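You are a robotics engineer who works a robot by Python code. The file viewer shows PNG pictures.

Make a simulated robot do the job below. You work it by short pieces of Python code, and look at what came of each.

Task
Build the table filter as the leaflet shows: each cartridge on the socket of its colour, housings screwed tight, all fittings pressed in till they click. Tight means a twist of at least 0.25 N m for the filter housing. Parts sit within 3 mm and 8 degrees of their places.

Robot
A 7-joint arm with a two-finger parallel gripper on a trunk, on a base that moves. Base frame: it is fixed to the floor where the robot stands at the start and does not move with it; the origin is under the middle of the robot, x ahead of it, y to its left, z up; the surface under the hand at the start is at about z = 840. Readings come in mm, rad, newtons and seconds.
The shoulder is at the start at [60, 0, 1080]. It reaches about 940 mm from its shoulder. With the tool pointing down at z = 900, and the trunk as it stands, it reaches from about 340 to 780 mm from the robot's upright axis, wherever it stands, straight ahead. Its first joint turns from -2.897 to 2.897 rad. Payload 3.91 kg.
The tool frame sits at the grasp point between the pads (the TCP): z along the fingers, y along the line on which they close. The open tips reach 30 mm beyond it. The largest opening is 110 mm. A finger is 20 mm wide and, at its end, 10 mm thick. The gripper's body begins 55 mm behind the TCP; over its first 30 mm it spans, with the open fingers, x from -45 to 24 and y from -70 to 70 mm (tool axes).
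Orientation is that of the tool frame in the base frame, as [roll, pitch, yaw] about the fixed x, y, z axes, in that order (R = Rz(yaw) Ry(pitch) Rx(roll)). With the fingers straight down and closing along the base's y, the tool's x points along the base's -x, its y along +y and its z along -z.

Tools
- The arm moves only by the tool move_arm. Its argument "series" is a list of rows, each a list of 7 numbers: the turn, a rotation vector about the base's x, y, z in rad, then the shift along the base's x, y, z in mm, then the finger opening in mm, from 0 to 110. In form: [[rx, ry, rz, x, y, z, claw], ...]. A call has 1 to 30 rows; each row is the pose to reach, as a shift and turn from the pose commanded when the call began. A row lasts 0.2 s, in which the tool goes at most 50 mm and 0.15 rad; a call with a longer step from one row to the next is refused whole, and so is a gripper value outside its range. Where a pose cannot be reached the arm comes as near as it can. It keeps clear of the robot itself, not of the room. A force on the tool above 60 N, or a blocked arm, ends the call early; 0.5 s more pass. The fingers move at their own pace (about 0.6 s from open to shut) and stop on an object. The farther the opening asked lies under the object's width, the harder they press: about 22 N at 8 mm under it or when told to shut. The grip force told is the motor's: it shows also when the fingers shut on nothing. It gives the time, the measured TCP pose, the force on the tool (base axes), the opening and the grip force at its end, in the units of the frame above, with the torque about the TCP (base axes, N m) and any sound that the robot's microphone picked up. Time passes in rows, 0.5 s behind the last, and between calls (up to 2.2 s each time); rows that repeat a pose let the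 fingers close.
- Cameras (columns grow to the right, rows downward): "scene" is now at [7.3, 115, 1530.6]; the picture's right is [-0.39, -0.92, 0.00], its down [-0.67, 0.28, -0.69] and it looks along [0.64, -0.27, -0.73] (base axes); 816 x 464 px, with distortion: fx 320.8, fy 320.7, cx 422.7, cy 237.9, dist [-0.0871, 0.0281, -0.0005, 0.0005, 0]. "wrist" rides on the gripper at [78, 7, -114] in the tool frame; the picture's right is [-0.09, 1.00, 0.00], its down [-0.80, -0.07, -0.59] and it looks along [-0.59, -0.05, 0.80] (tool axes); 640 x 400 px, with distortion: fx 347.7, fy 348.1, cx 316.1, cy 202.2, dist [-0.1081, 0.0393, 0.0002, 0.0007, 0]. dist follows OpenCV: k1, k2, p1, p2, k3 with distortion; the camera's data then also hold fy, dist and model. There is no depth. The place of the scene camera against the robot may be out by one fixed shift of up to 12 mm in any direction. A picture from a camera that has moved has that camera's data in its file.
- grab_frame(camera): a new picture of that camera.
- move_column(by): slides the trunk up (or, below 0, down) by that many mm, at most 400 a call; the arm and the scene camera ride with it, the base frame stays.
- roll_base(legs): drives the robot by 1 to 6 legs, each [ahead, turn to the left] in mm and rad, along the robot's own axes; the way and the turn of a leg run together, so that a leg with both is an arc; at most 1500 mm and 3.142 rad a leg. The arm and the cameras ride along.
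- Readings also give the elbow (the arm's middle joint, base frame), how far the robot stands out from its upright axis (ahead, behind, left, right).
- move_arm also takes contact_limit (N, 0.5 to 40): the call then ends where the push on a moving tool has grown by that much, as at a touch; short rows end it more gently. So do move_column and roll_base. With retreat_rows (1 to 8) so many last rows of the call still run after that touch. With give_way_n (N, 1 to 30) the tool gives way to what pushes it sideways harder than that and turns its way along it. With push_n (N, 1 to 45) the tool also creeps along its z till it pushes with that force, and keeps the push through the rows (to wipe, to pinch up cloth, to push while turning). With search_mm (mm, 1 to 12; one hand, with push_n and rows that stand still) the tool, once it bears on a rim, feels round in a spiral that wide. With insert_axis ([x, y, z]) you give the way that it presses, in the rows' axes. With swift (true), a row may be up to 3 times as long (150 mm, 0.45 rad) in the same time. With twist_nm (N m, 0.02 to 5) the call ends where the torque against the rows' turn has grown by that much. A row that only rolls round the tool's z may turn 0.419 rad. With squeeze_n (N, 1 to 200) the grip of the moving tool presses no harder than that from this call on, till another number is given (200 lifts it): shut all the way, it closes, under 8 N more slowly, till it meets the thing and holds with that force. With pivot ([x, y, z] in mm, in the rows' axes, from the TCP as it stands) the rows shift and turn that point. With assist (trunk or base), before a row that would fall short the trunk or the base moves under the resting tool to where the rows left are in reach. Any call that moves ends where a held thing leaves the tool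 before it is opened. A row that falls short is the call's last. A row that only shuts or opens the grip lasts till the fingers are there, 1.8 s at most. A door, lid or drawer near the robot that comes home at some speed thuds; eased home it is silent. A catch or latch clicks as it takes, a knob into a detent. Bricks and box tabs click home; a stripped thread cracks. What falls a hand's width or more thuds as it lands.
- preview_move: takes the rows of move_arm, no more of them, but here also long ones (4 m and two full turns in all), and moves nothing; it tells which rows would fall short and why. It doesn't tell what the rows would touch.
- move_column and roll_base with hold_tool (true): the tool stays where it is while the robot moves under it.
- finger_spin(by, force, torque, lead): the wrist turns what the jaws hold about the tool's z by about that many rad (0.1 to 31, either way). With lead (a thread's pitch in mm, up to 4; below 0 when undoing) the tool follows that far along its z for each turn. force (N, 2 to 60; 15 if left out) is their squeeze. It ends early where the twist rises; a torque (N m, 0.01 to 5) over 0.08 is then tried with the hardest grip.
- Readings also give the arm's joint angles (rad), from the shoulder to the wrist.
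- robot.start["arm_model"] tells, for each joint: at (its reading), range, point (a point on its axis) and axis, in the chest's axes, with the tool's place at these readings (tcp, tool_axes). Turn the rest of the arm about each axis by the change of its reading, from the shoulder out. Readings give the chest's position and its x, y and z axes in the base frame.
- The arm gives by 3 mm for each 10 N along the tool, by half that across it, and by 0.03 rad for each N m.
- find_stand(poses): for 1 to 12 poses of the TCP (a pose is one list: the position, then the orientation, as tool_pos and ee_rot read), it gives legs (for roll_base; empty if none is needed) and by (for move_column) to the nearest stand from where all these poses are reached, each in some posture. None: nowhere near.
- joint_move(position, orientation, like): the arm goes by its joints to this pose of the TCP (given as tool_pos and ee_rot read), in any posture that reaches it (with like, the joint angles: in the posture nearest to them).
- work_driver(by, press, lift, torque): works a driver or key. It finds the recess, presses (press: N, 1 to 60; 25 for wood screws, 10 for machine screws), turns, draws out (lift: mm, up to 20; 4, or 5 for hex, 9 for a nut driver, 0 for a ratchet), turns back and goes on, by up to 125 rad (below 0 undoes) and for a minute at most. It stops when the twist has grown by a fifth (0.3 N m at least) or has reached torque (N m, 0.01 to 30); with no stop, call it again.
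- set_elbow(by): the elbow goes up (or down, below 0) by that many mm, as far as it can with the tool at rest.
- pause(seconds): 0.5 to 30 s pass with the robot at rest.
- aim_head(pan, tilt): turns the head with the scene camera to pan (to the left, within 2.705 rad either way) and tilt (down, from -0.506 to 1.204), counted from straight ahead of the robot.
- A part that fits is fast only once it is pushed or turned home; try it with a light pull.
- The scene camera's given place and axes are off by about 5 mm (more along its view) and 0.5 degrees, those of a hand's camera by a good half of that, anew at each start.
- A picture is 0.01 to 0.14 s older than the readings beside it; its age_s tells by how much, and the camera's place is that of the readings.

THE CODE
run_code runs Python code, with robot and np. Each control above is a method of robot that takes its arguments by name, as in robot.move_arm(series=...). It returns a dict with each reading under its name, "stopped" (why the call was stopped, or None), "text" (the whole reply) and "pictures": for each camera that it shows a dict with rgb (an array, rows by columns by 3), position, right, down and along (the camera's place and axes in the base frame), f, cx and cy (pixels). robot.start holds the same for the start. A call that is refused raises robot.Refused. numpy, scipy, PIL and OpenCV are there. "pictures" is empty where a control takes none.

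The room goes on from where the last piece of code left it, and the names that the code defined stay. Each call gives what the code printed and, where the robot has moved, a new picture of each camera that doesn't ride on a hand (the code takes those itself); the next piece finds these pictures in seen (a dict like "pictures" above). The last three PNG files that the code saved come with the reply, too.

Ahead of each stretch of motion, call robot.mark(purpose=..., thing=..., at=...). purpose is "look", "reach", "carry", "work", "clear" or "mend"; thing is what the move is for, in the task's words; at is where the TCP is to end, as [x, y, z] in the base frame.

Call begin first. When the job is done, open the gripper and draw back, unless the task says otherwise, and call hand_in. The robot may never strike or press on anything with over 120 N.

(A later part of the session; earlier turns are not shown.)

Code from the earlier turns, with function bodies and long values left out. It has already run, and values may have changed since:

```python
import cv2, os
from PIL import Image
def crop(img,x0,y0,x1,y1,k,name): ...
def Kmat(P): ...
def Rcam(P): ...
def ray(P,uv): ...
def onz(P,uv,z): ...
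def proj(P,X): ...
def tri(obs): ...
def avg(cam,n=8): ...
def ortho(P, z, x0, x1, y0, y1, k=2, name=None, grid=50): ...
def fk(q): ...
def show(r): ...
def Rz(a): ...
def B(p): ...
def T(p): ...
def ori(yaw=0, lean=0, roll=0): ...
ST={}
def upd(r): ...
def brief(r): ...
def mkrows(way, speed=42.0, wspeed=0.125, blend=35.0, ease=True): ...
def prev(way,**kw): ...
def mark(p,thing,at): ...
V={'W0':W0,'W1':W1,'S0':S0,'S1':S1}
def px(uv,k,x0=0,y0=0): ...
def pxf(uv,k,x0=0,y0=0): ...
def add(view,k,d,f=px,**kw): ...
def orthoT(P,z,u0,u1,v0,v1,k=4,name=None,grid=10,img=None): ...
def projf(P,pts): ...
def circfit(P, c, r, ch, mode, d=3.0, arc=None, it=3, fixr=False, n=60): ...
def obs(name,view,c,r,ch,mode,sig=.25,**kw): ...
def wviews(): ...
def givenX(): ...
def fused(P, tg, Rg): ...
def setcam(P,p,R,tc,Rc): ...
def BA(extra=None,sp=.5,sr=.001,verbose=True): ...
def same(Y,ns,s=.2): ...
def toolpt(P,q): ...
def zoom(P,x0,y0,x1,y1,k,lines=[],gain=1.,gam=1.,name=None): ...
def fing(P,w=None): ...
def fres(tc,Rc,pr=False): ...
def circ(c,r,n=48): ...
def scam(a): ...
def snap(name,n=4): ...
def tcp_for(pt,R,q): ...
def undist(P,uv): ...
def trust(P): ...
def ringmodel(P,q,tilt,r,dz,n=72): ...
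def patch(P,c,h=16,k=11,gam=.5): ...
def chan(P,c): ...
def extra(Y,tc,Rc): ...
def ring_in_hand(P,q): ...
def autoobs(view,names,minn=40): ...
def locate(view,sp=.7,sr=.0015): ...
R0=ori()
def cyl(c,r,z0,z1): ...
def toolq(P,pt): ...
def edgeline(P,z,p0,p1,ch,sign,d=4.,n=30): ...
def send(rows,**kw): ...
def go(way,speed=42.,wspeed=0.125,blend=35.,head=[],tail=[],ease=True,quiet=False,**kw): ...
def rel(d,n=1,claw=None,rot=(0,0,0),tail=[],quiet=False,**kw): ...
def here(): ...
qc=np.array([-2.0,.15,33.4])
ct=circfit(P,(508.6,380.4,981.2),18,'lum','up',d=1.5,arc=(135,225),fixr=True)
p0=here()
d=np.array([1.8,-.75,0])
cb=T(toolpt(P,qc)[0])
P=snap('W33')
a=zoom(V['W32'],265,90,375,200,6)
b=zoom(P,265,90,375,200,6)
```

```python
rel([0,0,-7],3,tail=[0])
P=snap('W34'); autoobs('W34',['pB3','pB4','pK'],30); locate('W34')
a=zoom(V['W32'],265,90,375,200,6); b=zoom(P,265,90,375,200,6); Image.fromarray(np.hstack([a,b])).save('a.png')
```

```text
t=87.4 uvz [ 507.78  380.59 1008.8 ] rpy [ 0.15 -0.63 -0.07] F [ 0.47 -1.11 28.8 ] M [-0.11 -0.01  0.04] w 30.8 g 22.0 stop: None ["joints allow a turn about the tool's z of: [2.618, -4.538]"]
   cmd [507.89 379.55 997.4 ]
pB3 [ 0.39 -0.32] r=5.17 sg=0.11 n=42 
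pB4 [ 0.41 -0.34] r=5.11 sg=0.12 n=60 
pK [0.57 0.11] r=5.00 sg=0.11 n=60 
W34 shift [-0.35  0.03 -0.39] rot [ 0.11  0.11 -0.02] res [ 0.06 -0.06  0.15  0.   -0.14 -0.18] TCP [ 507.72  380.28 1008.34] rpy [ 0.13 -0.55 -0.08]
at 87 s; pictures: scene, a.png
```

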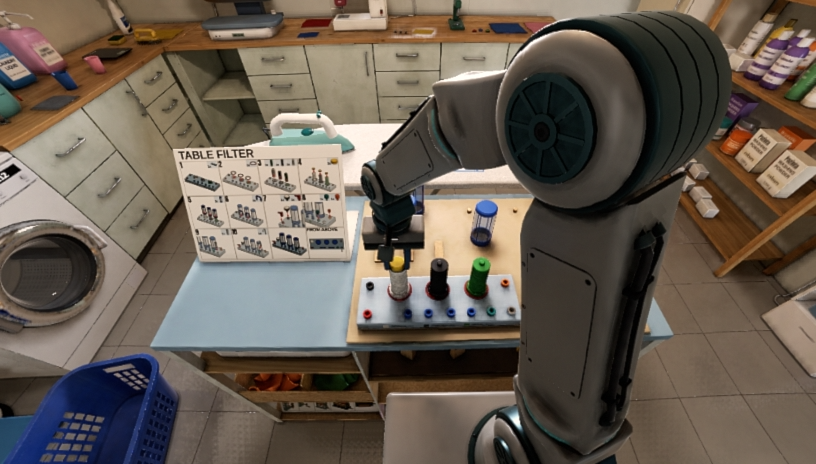

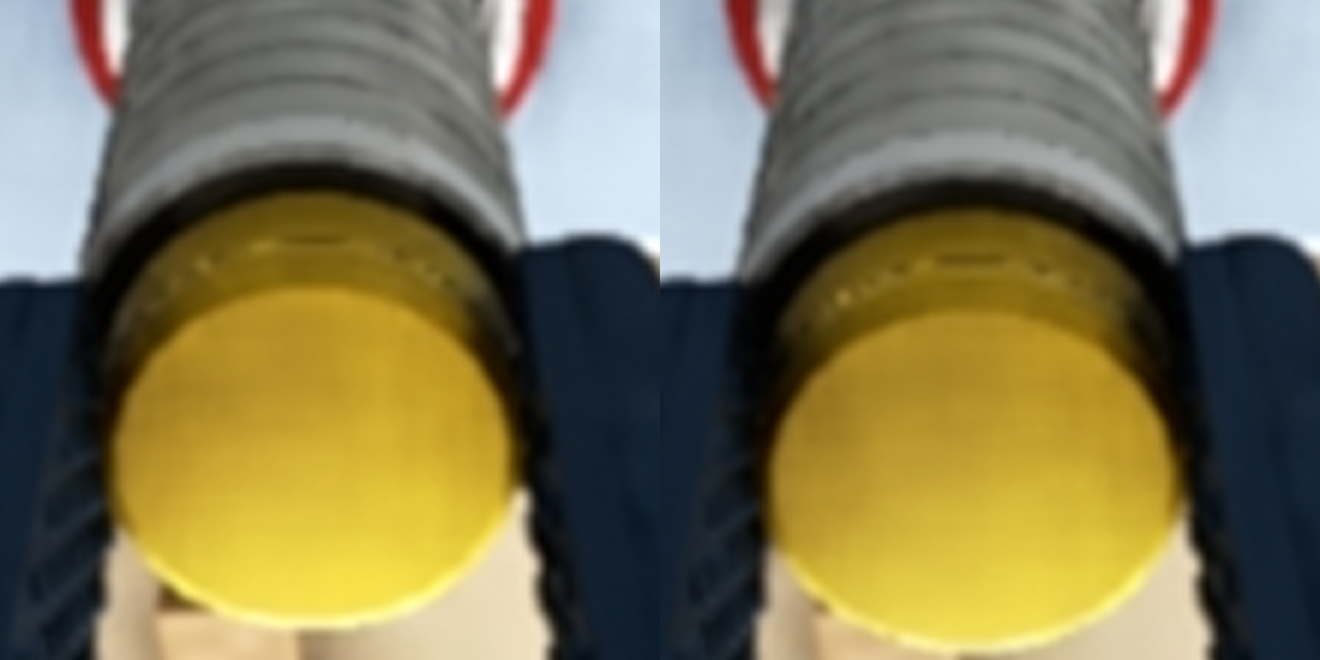

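```python
mark('clear','yellow cartridge cap',here()+[0,0,11])
rel([0,0,10.5],2,tail=[46])
OFF=np.array([-.3,.5,0.])   # true minus commanded, after slow moves
p0=here(); g=np.array([655.5,-24.2,882.5])-OFF
way=[(p0+[0,0,42],R0,46,22),((600,120,1048),R0,46,60),(g+[-5,10,110],R0,46,60),(g+[0,0,25],R0,46,10),(g,R0,46)]
mark('reach','yellow cartridge cap',g)
go(way,tail=[0])
P=snap('W35'); print(T(P['fp']))
def capfit(P,c):
    a=circfit(P,(c[0],c[1],c[2]+13),14.7,'G','down',d=1.2,arc=(115,245),fixr=True); b=circfit(P,(c[0],c[1],c[2]+12),16,'yel','down',d=2,arc=(-70,70),fixr=True); print(a,b); return np.r_[(a[0][:2]+b[0][:2])/2,c[2]]
c=capfit(P,(655.5,-24.2,849.5)); print(c,toolq(P,c))
c=capfit(V['W30'],(712.3,21.8,849.5)); print(c,toolq(V['W30'],c))
zoom(P,0,0,640,300,2.3,[],name='c.png')
```

```text
t=88.4 uvz [ 506.74  381.82 1008.7 ] rpy [0.03 0.06 0.05] F [ 0.19 -0.57  0.8 ] M [0.03 0.02 0.02] w 45.5 g 0.0 stop: None ["joints allow a turn about the tool's z of: [2.618, -4.538]"]
   cmd [ 507.89  379.55 1007.9 ]
t=92.7 uvz [656.34 -23.08 882.2 ] rpy [ 0.15  0.06 -0.07] F [ 0.13 -0.38  0.1 ] M [ 0.03  0.02 -0.02] w 30.8 g 22.3 stop: None ["joints allow a turn about the tool's z of: [4.189, -3.316]"]
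   cmd [655.8 -24.7 882.5]
[656.34 -23.72 882.56]
(array([656.55, -23.6 , 862.5 ]), 14.7, 0.043462037745988225, 60) (array([656.07, -23.49, 861.5 ]), 16, 0.09474653432609487, 60)
[656.31 -23.54 849.5 ] [ 0.    0.08 33.06]
(array([712.91,  21.82, 862.5 ]), 14.7, 0.06233277016158119, 60) (array([712.61,  21.91, 861.5 ]), 16, 0.169411806636704, 60)
[712.76  21.87 849.5 ] [-2.07  0.02 33.46]
at 93 s; pictures: scene, c.png
```

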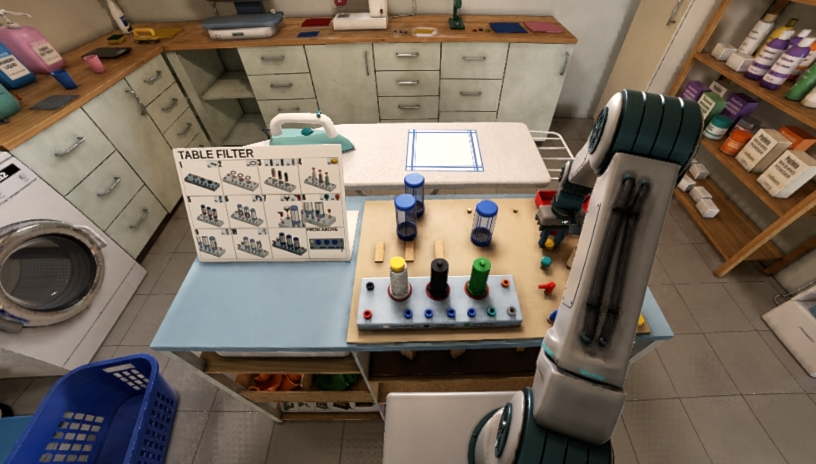

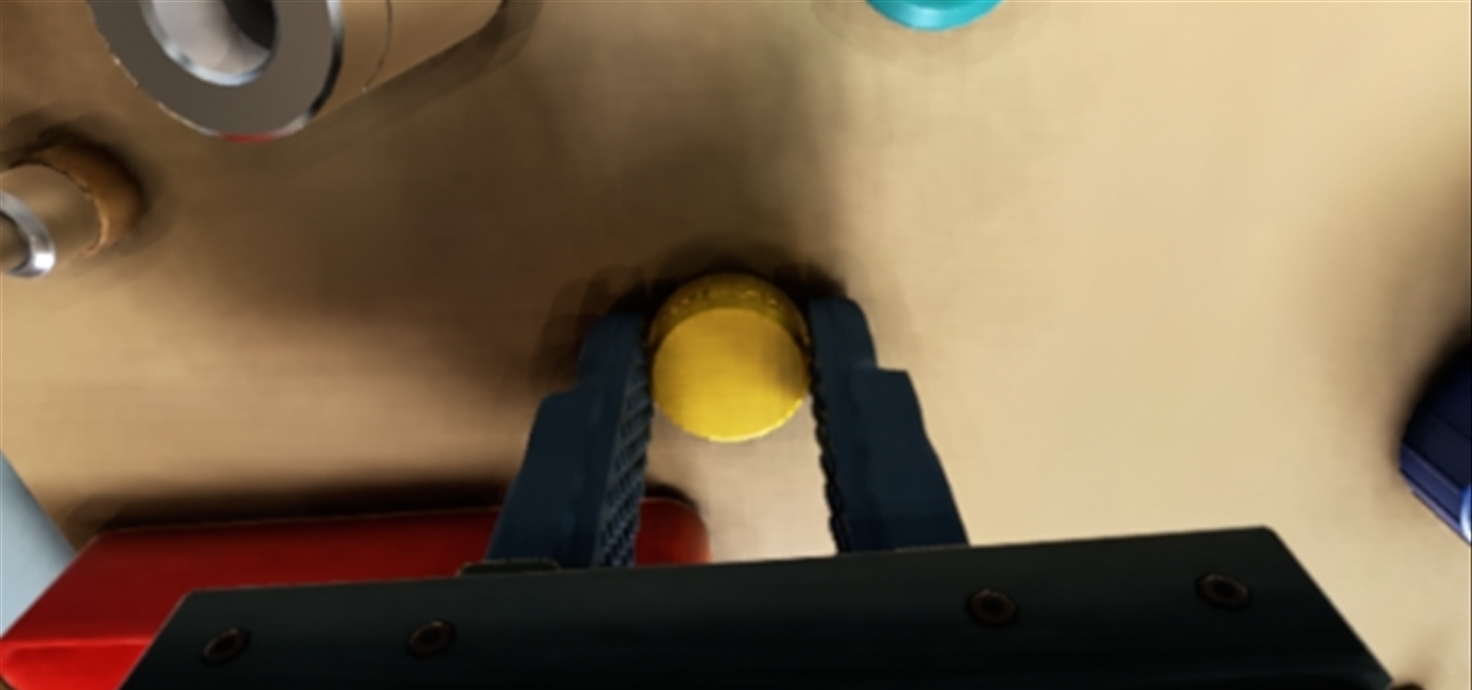

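```python
qc=np.array([0,.1,33.])
p0=here(); tp=np.array([507.5,290.9,993.]); tgt=tcp_for(tp,R0,qc)-OFF
way=[(p0+[0,0,140],R0,0,60),((570,150,1056),R0,0,60),(tgt+[0,0,28],R0,0,22),(tgt,R0,0)]
mark('carry','yellow cartridge cap',tgt-[0,0,13])
go(way)
P=snap('W36')
autoobs('W36',['pB3','pB4','pT','pW','pO'],30); locate('W36')
cb=T(toolpt(P,qc)[0]); print('cap bottom',cb, 'err',T(P['fp'])-here())
print('green top',circfit(P,(506.4,200.4,980.3),18.3,'green','down',d=2,arc=(-150,60)))
a=patch(P,(507.5,290.9,980.3),24,14,.5); cv2.circle(a,(336,336),int(18.5*14),(255,0,255),1)
Image.fromarray(a).save('a.png')
zoom(P,0,0,640,300,2.3,[],name='c.png')
```

```text
t=95.9 uvz [ 508.02  293.56 1027.2 ] rpy [0.15 0.06 0.05] F [ 0.57 -0.76 -1.3 ] M [ 0.03 -0.02  0.  ] w 30.8 g 22.6 stop: None ["joints allow a turn about the tool's z of: [2.793, -3.491]"]
   cmd [ 507.8  290.3 1026. ]
pB3 fail
pB4 fail
pT [0.31 0.12] r=5.22 sg=0.14 n=37 
pW [ 0.43 -0.  ] r=4.94 sg=0.09 n=60 
pO [0.8 0.2] r=4.83 sg=0.09 n=60 
W36 shift [-0.37 -0.29 -0.29] rot [ 0.06  0.09 -0.58] res [-0.68 -0.72  0.35  0.24  0.08  0.32] TCP [ 507.89  292.57 1027.08] rpy [ 0.15  0.05 -0.08]
cap bottom [507.86 292.75 994.08] err [0.09 2.27 1.08]
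green top (array([506.4, 201.4, 980.3]), 18.566557437358533, 0.06367800123241833, 60)
at 96 s; pictures: scene, a.png, c.png
```

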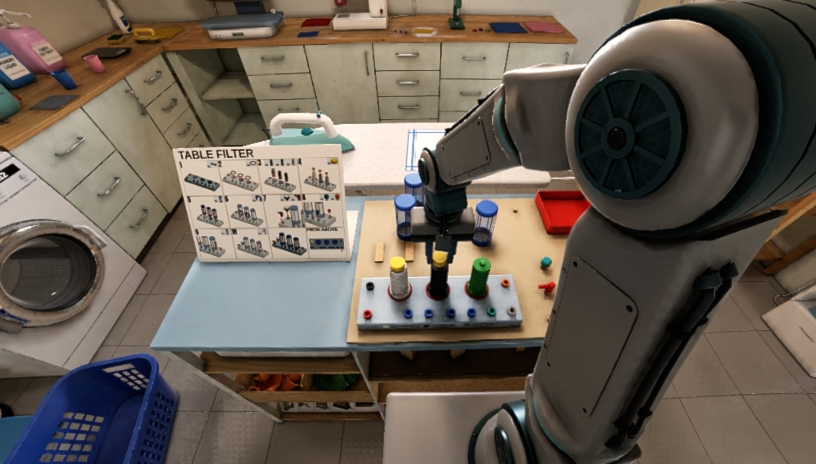

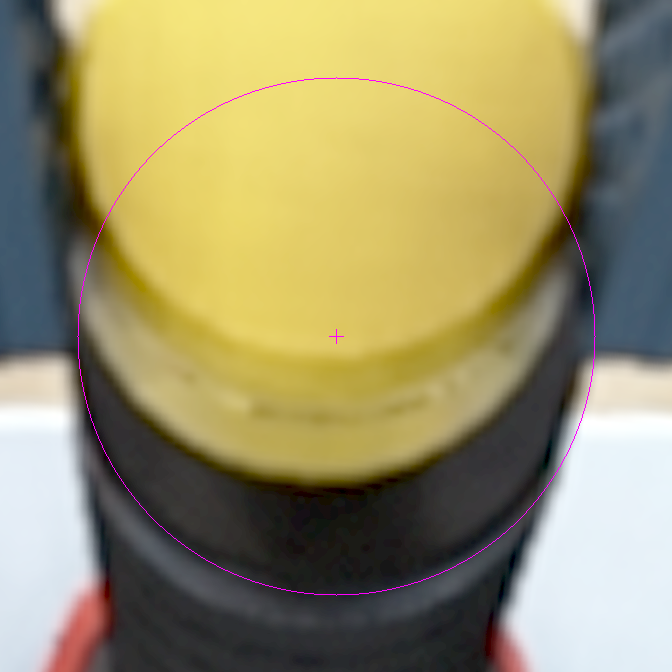

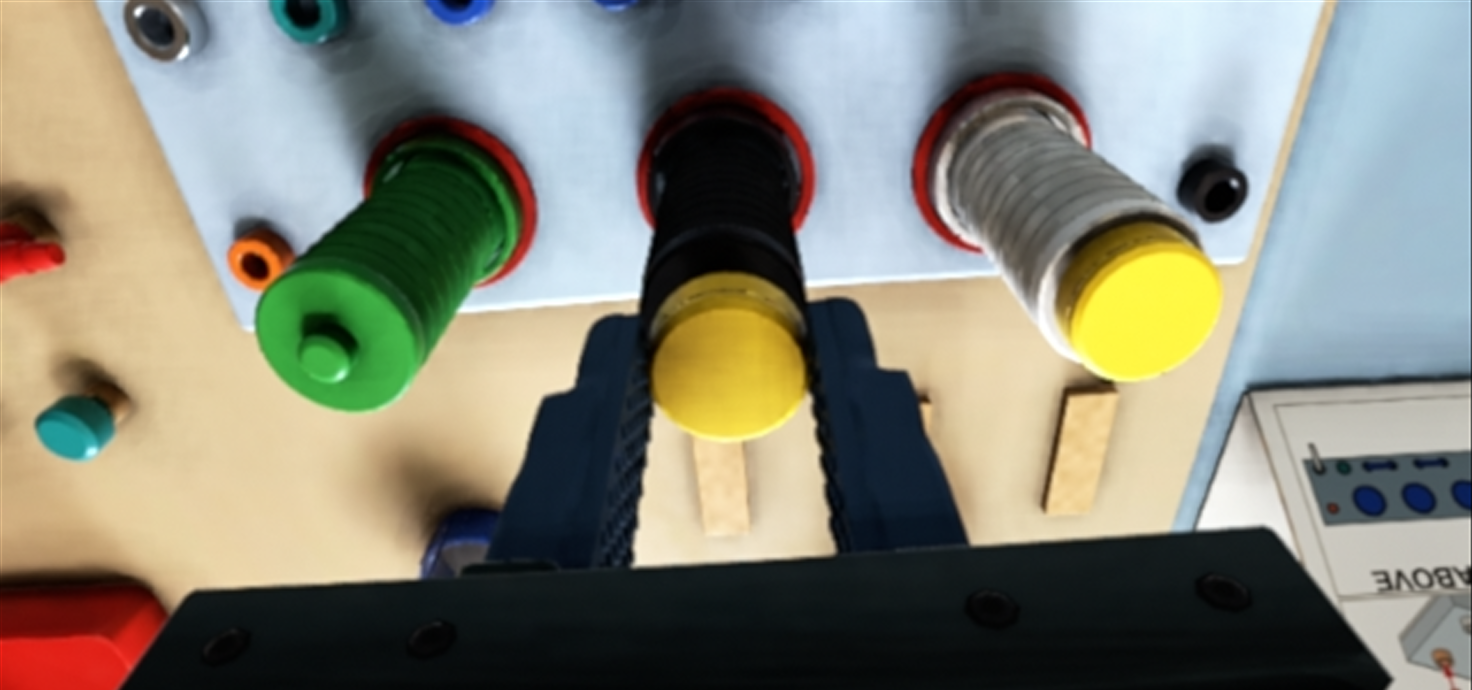

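```python
p0=here(); d=np.array([0,-.25,0])
go([(p0+d+[0,0,-2],R0,0,1),(p0+d+[0,0,-18],R0,0)],speed=3.5,contact_limit=14)
P=snap('W37'); autoobs('W37',['pB4','pT','pW','pO'],30); locate('W37')
cb=T(toolpt(P,qc)[0]); print('cap bottom',cb,'err',T(P['fp'])-here())
zoom(P,240,60,400,210,6,[],name='a.png',gam=.6)
# third cap and its neighbours
W=V['W1']; print('capC',circfit(W,(419,-168,861.5),16,'yel','down',d=3,arc=(-150,30)),circfit(V['W0'],(419,-168,861.5),16,'yel','down',d=3,arc=(-150,30)))
orthoT(V['W0'],862,390,630,-200,60,5,'b.png',grid=10)
```

```text
t=97.7 uvz [ 508.58  291.53 1012.3 ] rpy [ 0.15 -0.06 -0.07] F [-0.57  1.39 12.  ] M [ 0.08  0.03 -0.04] w 30.8 g 22.0 stop: None ["joints allow a turn about the tool's z of: [2.793, -4.363]"]
   cmd [ 507.8   290.05 1008.  ]
pB4 [-0.92 -0.7 ] r=6.00 sg=0.05 n=17 REJ
pT [ 0.06 -0.66] r=5.27 sg=0.14 n=39 
pW [ 0.25 -0.86] r=4.97 sg=0.16 n=60 
pO [ 0.49 -0.57] r=4.85 sg=0.13 n=60 
W37 shift [-0.15  0.27 -0.45] rot [ 0.38 -0.29 -0.58] res [-0.55 -0.24  0.49 -0.11  0.17  0.33] TCP [ 508.16  291.53 1012.43] rpy [ 0.22 -0.05 -0.09]
cap bottom [508.19 291.75 979.43] err [0.36 1.48 4.43]
capC (array([ 420.13, -172.48,  861.5 ]), 15.666290644110294, 0.05570926441993668, 60) (array([ 420.39, -172.23,  861.5 ]), 15.531752524558316, 0.1568978564032897, 60)
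at 98 s; pictures: scene, a.png, b.png
```

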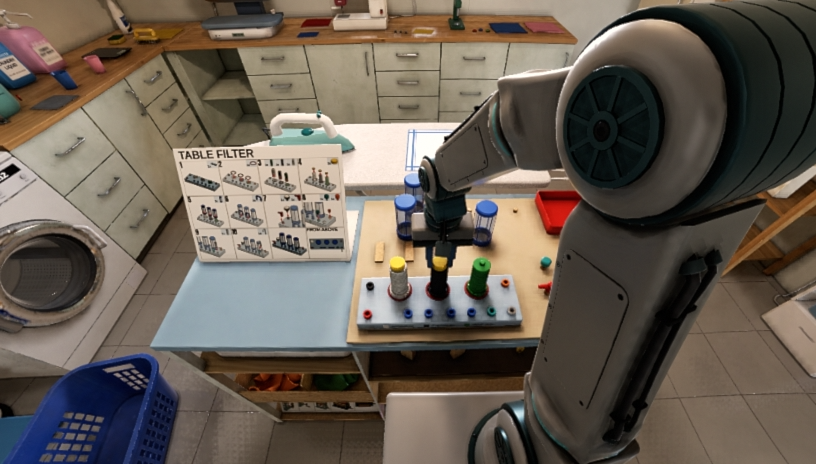

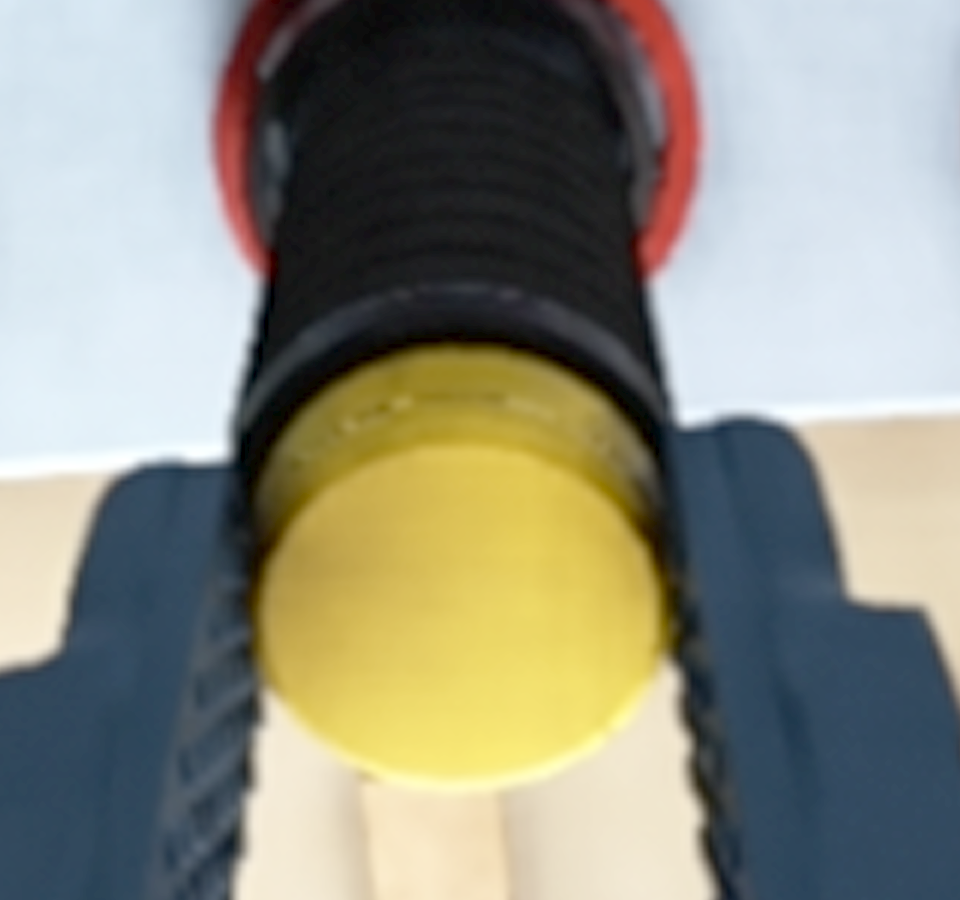

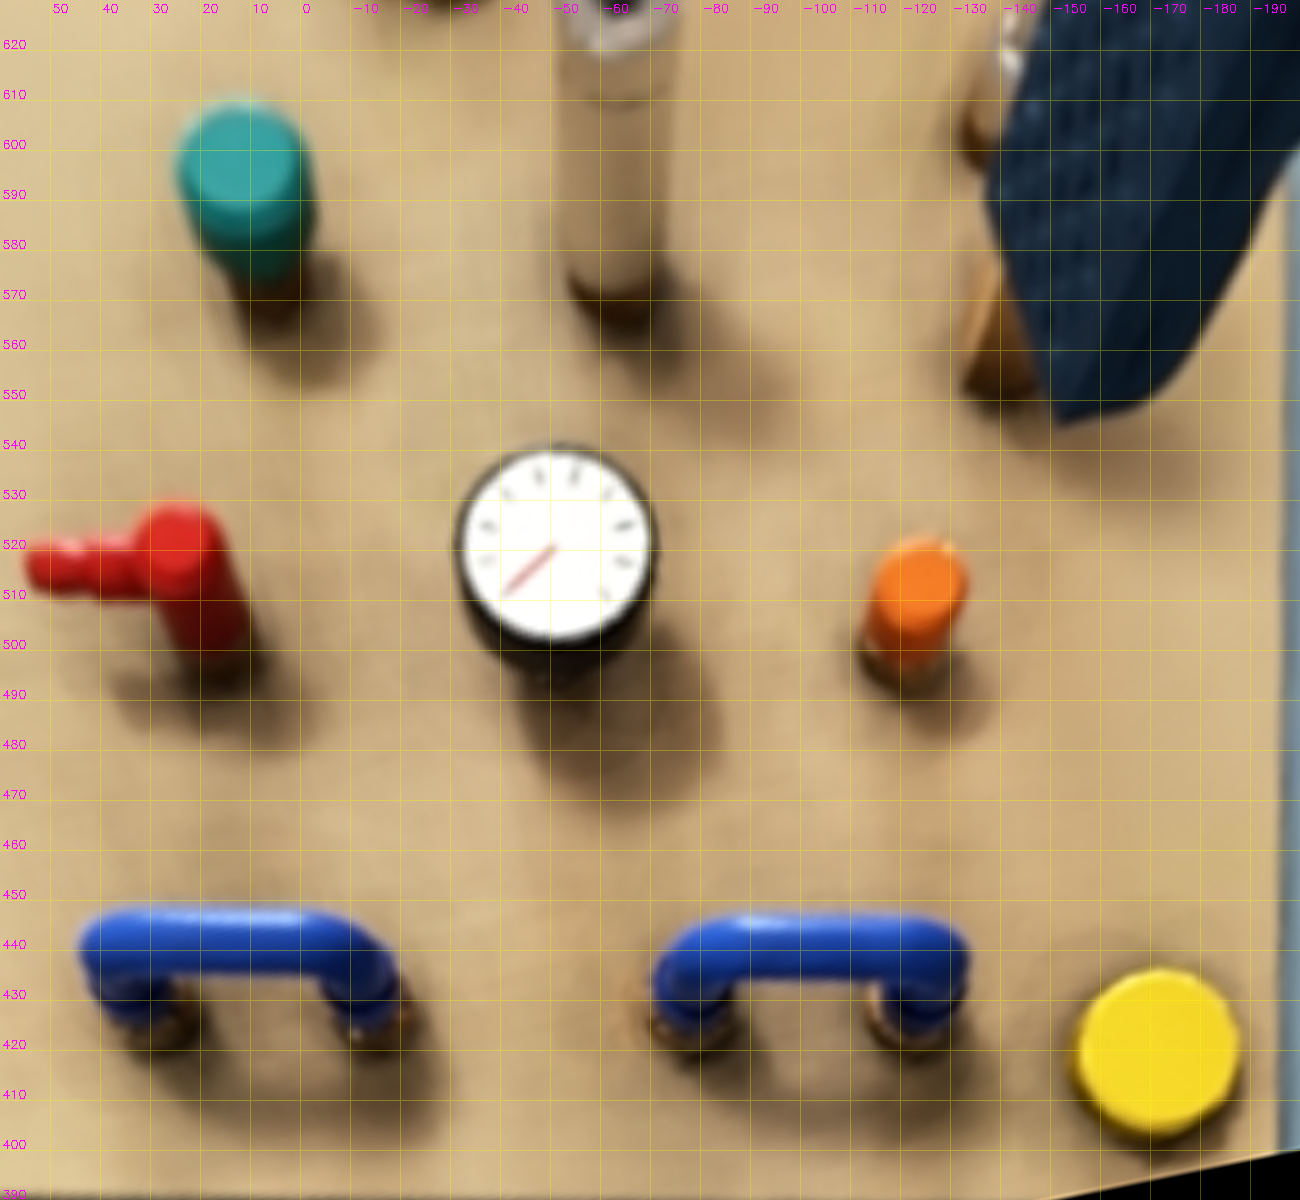

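```python
OFF=np.array([0,.8,0.])
mark('clear','yellow cartridge cap',here()+[0,0,4])
rel([0,0,4],1,tail=[44])
RC=ori(-55)
p0=here(); g=np.array([420.3,-172.3,882.5])-OFF
way=[(p0+[0,0,42],R0,44,22),((475,100,1045),ori(-22),44,60),(g+[3,12,110],RC,44,60),(g+[0,0,25],RC,44,10),(g,RC,44)]
prev(way)
mark('reach','yellow cartridge cap',g)
go(way,tail=[0])
P=snap('W38'); print(T(P['fp']))
def capfit(P,c,yaw=0):
    a=circfit(P,(c[0],c[1],c[2]+13),14.7,'G','down',d=1.2,arc=(115+yaw,245+yaw),fixr=True); b=circfit(P,(c[0],c[1],c[2]+12),16,'yel','down',d=2,arc=(-70+yaw,70+yaw),fixr=True); print(a,b); return np.r_[(a[0][:2]+b[0][:2])/2,c[2]]
c=capfit(P,T(toolpt(P,[0,0,33])[0])*[1,1,0]+[0,0,849.5],-55); print(c,toolq(P,c))
zoom(P,0,0,640,300,2.3,[circ(c+[0,0,13],14.7)],name='c.png')
```

```text
t=98.4 uvz [ 507.6   290.68 1012.1 ] rpy [ 0.15 -0.06 -0.07] F [ 0.57 -0.13 -0.4 ] M [-0.01  0.02  0.02] w 43.6 g 0.0 stop: None ["joints allow a turn about the tool's z of: [2.793, -4.363]"]
   cmd [ 507.8   290.05 1012.  ]
17 every row is in reach
t=102.7 uvz [ 419.51 -172.61  881.3 ] rpy [  0.15   0.17 -55.13] F [ 0.06 -0.19 -0.7 ] M [0.   0.05 0.01] w 30.7 g 21.6 stop: None ["joints allow a turn about the tool's z of: [4.014, -4.014]"]
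   cmd [ 420.3 -173.1  882.5]
[ 419.04 -171.78  881.89]
(array([ 417.6 , -169.53,  862.5 ]), 14.7, 0.19025145589188186, 59) (array([ 419.18, -170.88,  861.5 ]), 16, 0.2067400175687557, 60)
[ 418.39 -170.21  849.5 ] [ 1.56  0.31 32.39]
at 103 s; pictures: scene, c.png
```

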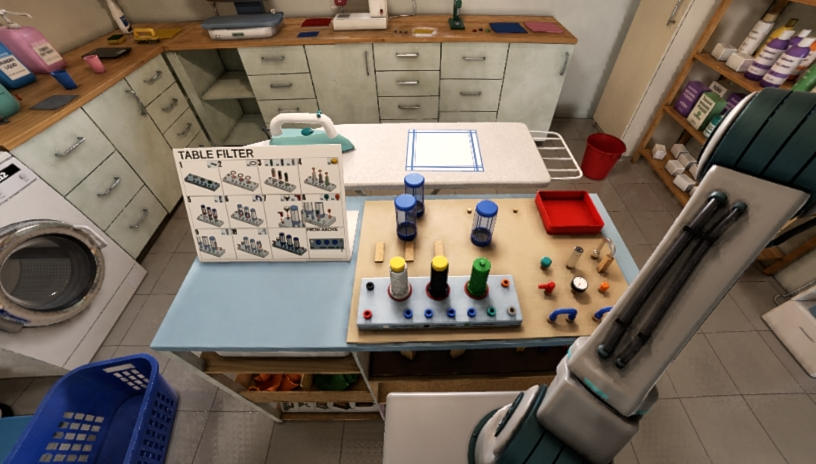

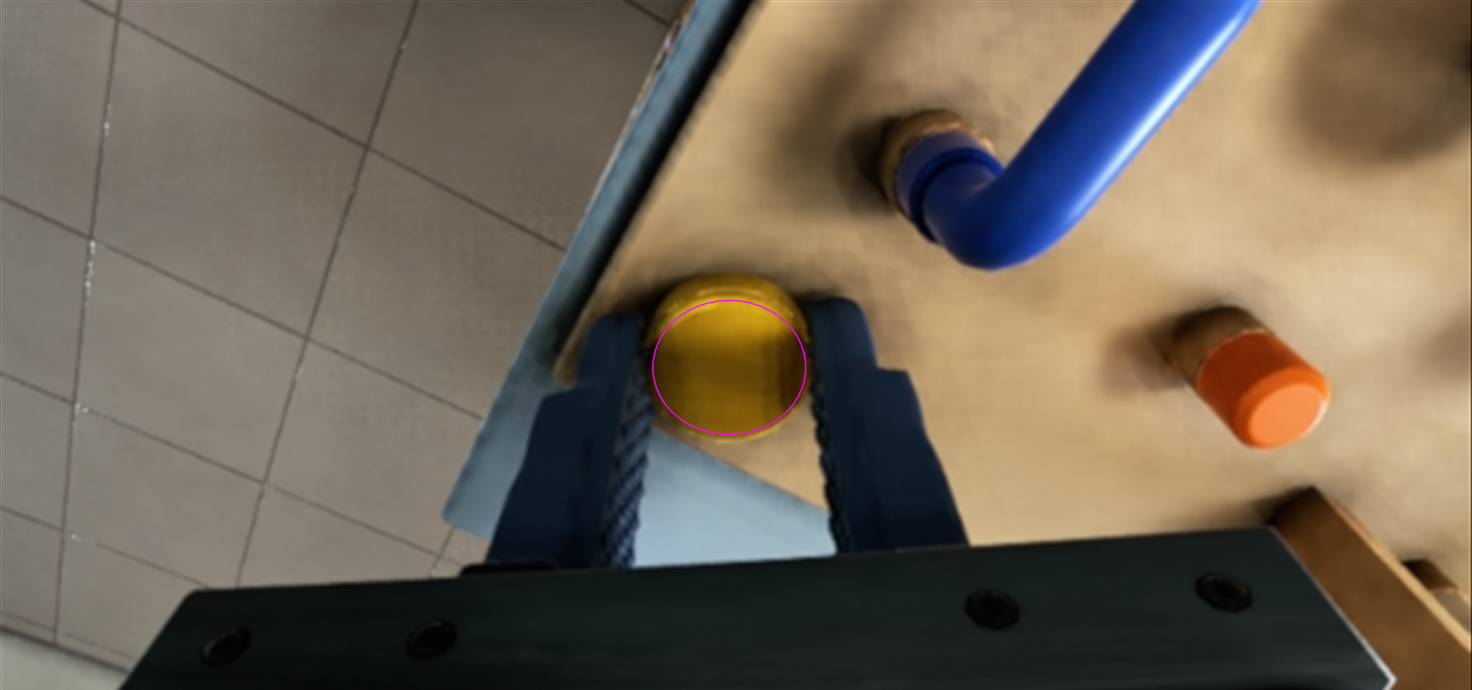

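```python
qc=np.array([.2,.1,32.6])
p0=here(); tp=np.array([506.4,201.1,993.]); tgt=tcp_for(tp,R0,qc)-OFF
way=[(p0+[0,0,110],RC,0,60),((480,70,1056),ori(-15),0,60),(tgt+[0,0,28],R0,0,22),(tgt,R0,0)]
mark('carry','yellow cartridge cap',tgt-[0,0,13])
go(way)
P=snap('W39')
autoobs('W39',['pT','pW','pO'],25); locate('W39')
cb=T(toolpt(P,qc)[0]); print('cap bottom',cb, 'err',T(P['fp'])-here())
print(capfit(P,cb))
a=patch(P,(506.4,201.1,979.8),24,14,.5); cv2.circle(a,(336,336),int(18.5*14),(255,0,255),1)
Image.fromarray(a).save('a.png')
zoom(P,0,0,640,300,2.3,[],name='c.png')
```

```text
t=106.1 uvz [ 507.68  202.55 1025.9 ] rpy [-0.15  0.11 -0.01] F [ 0.82 -0.25  0.3 ] M [-0.04  0.01 -0.02] w 30.8 g 22.4 stop: None ["joints allow a turn about the tool's z of: [2.967, -3.142]"]
   cmd [ 506.6  200.2 1025.6]
pT fail
pW fail
pO [0.27 0.48] r=4.93 sg=0.07 n=60 
W39 shift [-0.24 -0.38  0.04] rot [-0.18  0.21 -0.09] res [-0.21 -0.08] TCP [ 507.16  201.52 1026.39] rpy [-0.13  0.11  0.  ]
cap bottom [506.9  201.55 993.79] err [0.56 1.32 0.79]
(array([ 507.04,  201.54, 1006.79]), 14.7, 0.11413069001257353, 60) (array([ 506.54,  201.3 , 1005.79]), 16, 0.33541297778504997, 60)
[506.79 201.42 993.79]
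at 106 s; pictures: scene, a.png, c.png
```

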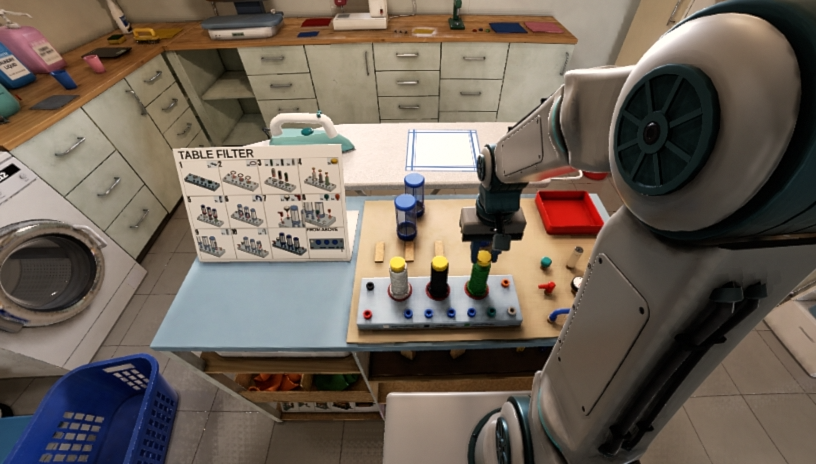

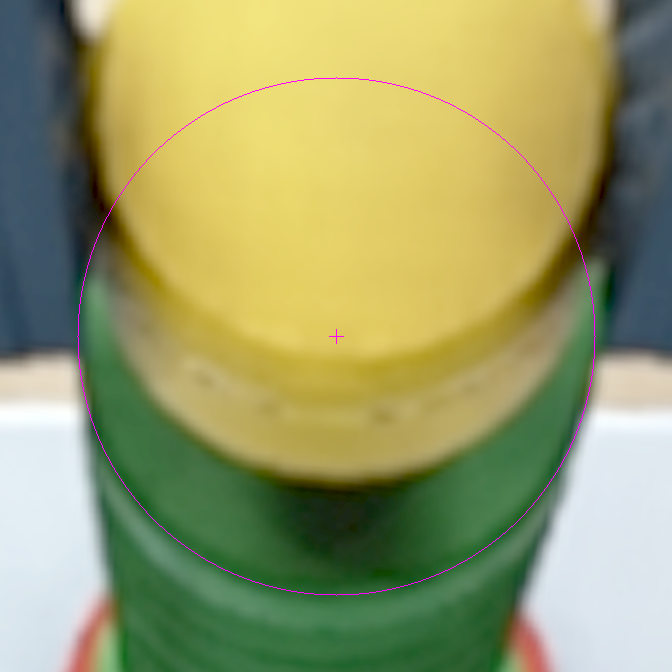

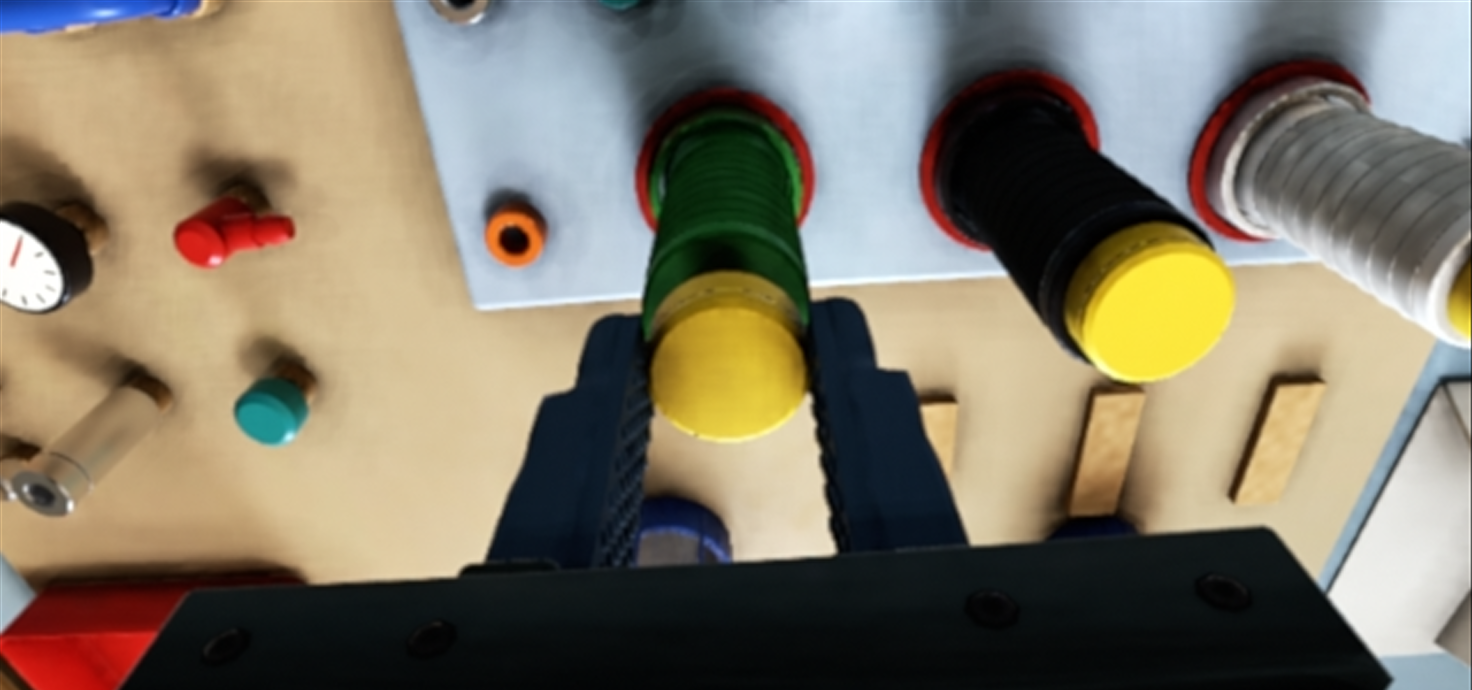

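```python
p0=here(); d=np.array([0,-.3,0])
go([(p0+d+[0,0,-2],R0,0,1),(p0+d+[0,0,-17.5],R0,0)],speed=3.5,contact_limit=14)
P=snap('W40'); autoobs('W40',['pW','pO'],25); locate('W40')
cb=T(toolpt(P,qc)[0]); print('cap bottom',cb,'err',T(P['fp'])-here())
zoom(P,240,60,400,210,5,[],name='a.png',gam=.6)
if cb[2]<980.8 and not ST['r']['stopped']:
    mark('clear','yellow cartridge cap',here()+[0,0,4])
    rel([0,0,3.5],1,tail=[46])
    p0=here(); pre=np.array([689.5,158,1022.])-OFF
    way=[(p0+[0,0,40],R0,46,22),(pre+[0,0,26],R0,76,22),(pre,R0,76)]
    mark('reach','filter housing',pre-[0,0,50])
    go(way)
    P=snap('W41'); print(T(P['fp']))
    zoom(P,0,0,640,300,2.3,cyl((689.5,158),28.5,849.5,978),name='c.png')
```

```text
t=107.9 uvz [ 506.    200.94 1010.4 ] rpy [-0.03 -0.17  0.05] F [ 0.32 -0.    4.8 ] M [ 0.08 -0.02 -0.01] w 30.8 g 22.0 stop: None ["joints allow a turn about the tool's z of: [2.967, -3.142]"]
   cmd [ 506.6  199.9 1008.1]
pW [ 0.64 -0.33] r=4.87 sg=0.07 n=21 REJ
pO [ 0.45 -0.24] r=4.98 sg=0.14 n=60 
W40 shift [-0.31  0.14 -0.16] rot [ 0.18  0.12 -0.09] res [ 0.06 -0.18] TCP [ 506.89  200.76 1010.48] rpy [ 0.01 -0.11  0.01]
cap bottom [506.75 200.87 977.88] err [0.29 0.86 2.38]
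t=108.6 uvz [ 505.08  200.22 1010.8 ] rpy [ 0.09 -0.17  0.05] F [-0.44 -0.57  0.7 ] M [-0.04 -0.01  0.04] w 45.7 g 0.1 stop: None ["joints allow a turn about the tool's z of: [2.967, -3.142]"]
   cmd [ 506.6  199.9 1011.6]
t=110.8 uvz [ 687.85  157.76 1021.3 ] rpy [0.09 0.17 0.1 ] F [ 0.32  0.32 -0.5 ] M [ 0.02 -0.05  0.  ] w 76.2 g 0.1 stop: None ["joints allow a turn about the tool's z of: [3.84, -3.665]"]
   cmd [ 689.5  157.2 1022. ]
[ 688.15  157.52 1021.84]
at 111 s; pictures: scene, a.png, c.png
```

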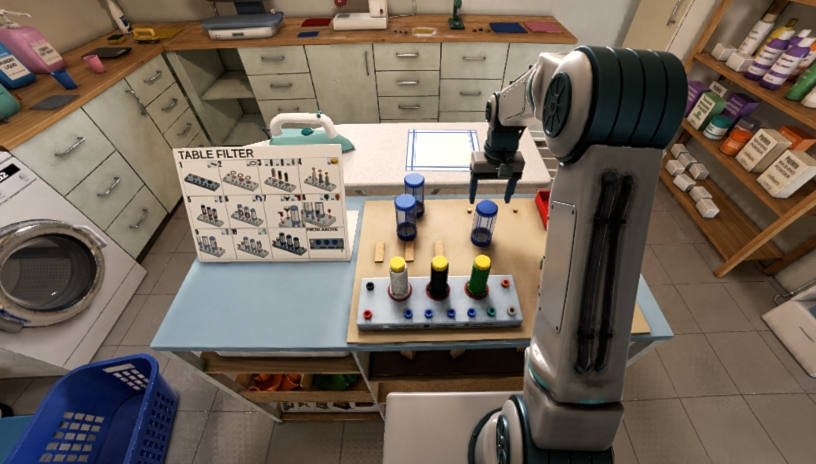

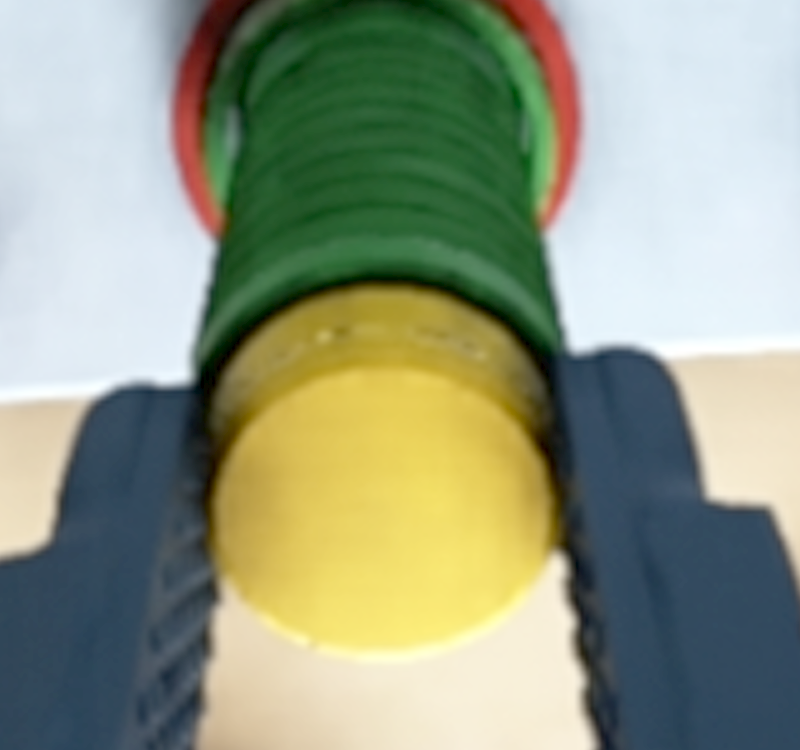

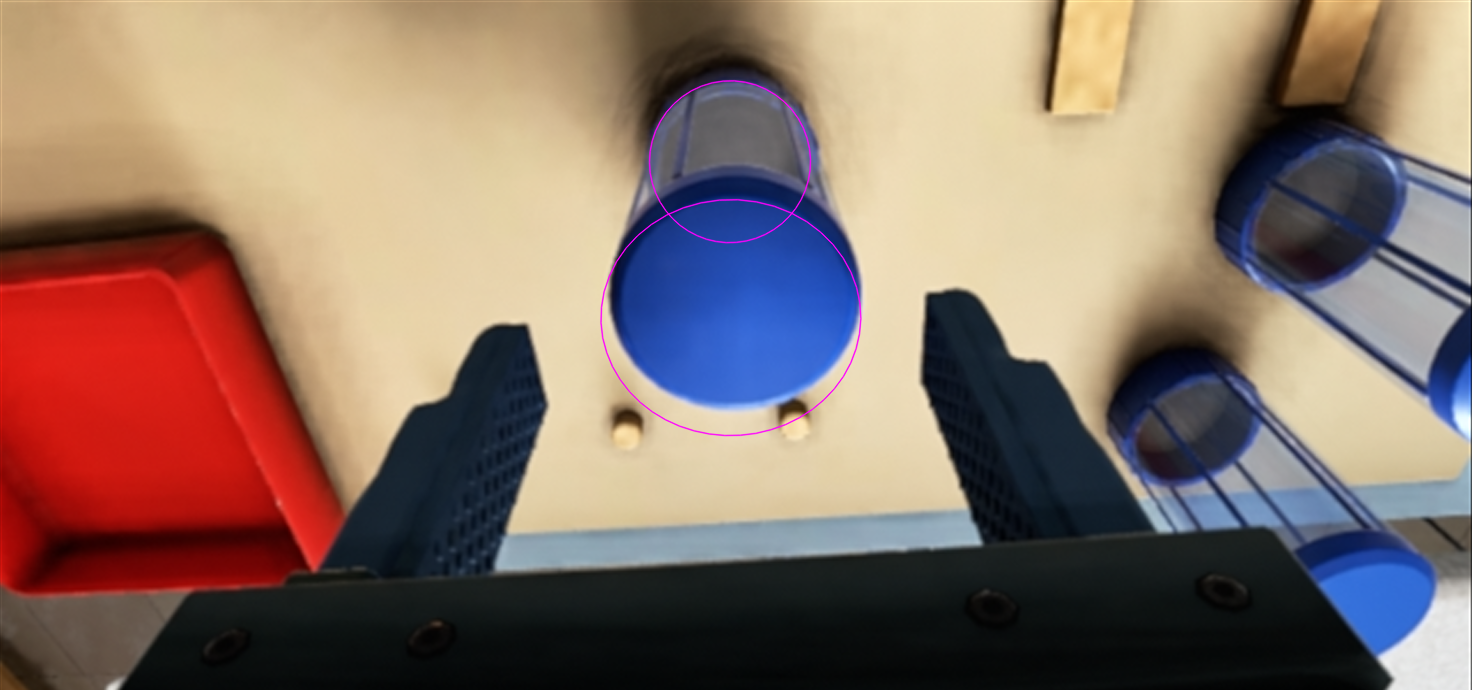

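```python
P=V['W41']
for z in (972,975,978): print(z,circfit(P,(683,159,z),27.5,'blue','down',d=4,arc=(-100,100)),circfit(P,(683,159,z),27,'B','down',d=3,arc=(130,230)))
ims=[np.hstack([patch(P,c,38,6,.6) for c in ((685.5,159,849.5),(715,363,849.5),(799,340,849.5))]),np.hstack([patch(P,c,38,6,.6) for c in ((685.5,159,976),(715,363,869),(799,340,976))]),np.hstack([patch(V['W14'],(685.5,159,849.5),38,6,.6),patch(V['W3'],(715,363,869),38,6,.6),patch(V['W26'],(799,340,869),38,6,.6)])]
im=np.vstack(ims)
for i in range(3):
    for j in range(3): cv2.circle(im,(228+456*j,228+456*i),int(28*6),(255,0,255),1)
Image.fromarray(im).save('a.png')
```

```text
972 (array([686.75, 159.29, 972.  ]), 27.941318596227042, 0.04573498328738689, 60) (array([683.21, 159.36, 972.  ]), 27.958353399290232, 0.3018999928945927, 60)
975 (array([685.37, 159.37, 975.  ]), 27.434146899235714, 0.043523776197873135, 60) (array([681.59, 159.43, 975.  ]), 27.16469053037222, 0.28484530014669845, 60)
978 (array([683.99, 159.46, 978.  ]), 26.926766315352275, 0.04343491657760498, 60) (array([680.2 , 159.54, 978.  ]), 26.56842199851147, 0.28992104044393535, 60)
at 111 s; pictures: a.png
```

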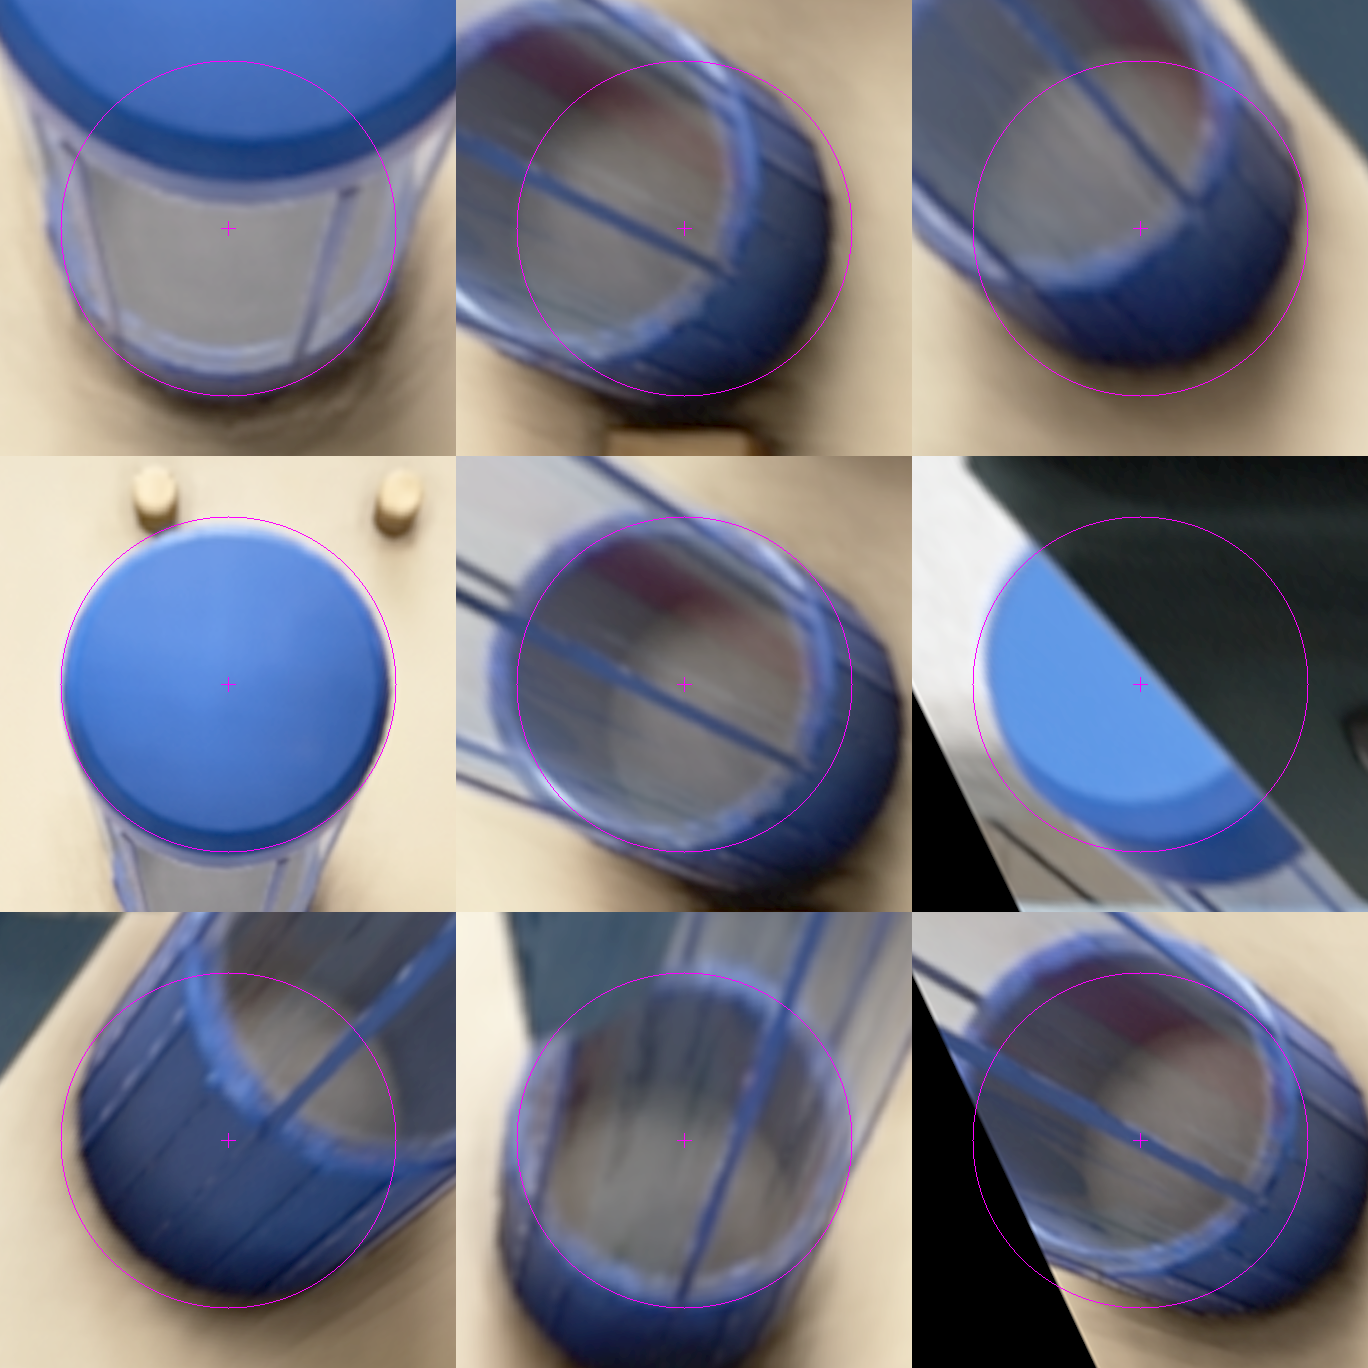

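```python
g=np.array([686.2,158.9,965.])-OFF
mark('reach','filter housing',g)
go([(g+[0,0,40],R0,72,5),(g,R0,70)],speed=25,tail=[0])
P=snap('W42'); print(T(P['fp']))
c=T(toolpt(P,[0,0,-9.5])[0]); print(c,circfit(P,c,27.5,'blue','down',d=3,arc=(-50,50)))
zoom(P,120,0,520,300,3.5,cyl((686,159),27.8,849.5,974.5),name='c.png',gam=.7)
```

```text
t=113.0 uvz [684.85 158.87 965.2 ] rpy [0.03 0.11 0.1 ] F [-0.03 -0.54  0.3 ] M [-0.05 -0.04  0.02] w 55.2 g 22.0 stop: None ["joints allow a turn about the tool's z of: [3.84, -3.84]"]
   cmd [686.2 158.1 965. ]
[685.15 158.47 965.35]
[685.17 158.47 974.85] (array([671.6 , 158.69, 974.85]), 36.44609854411233, 2.1432322947599562, 60)
at 113 s; pictures: scene, c.png
```

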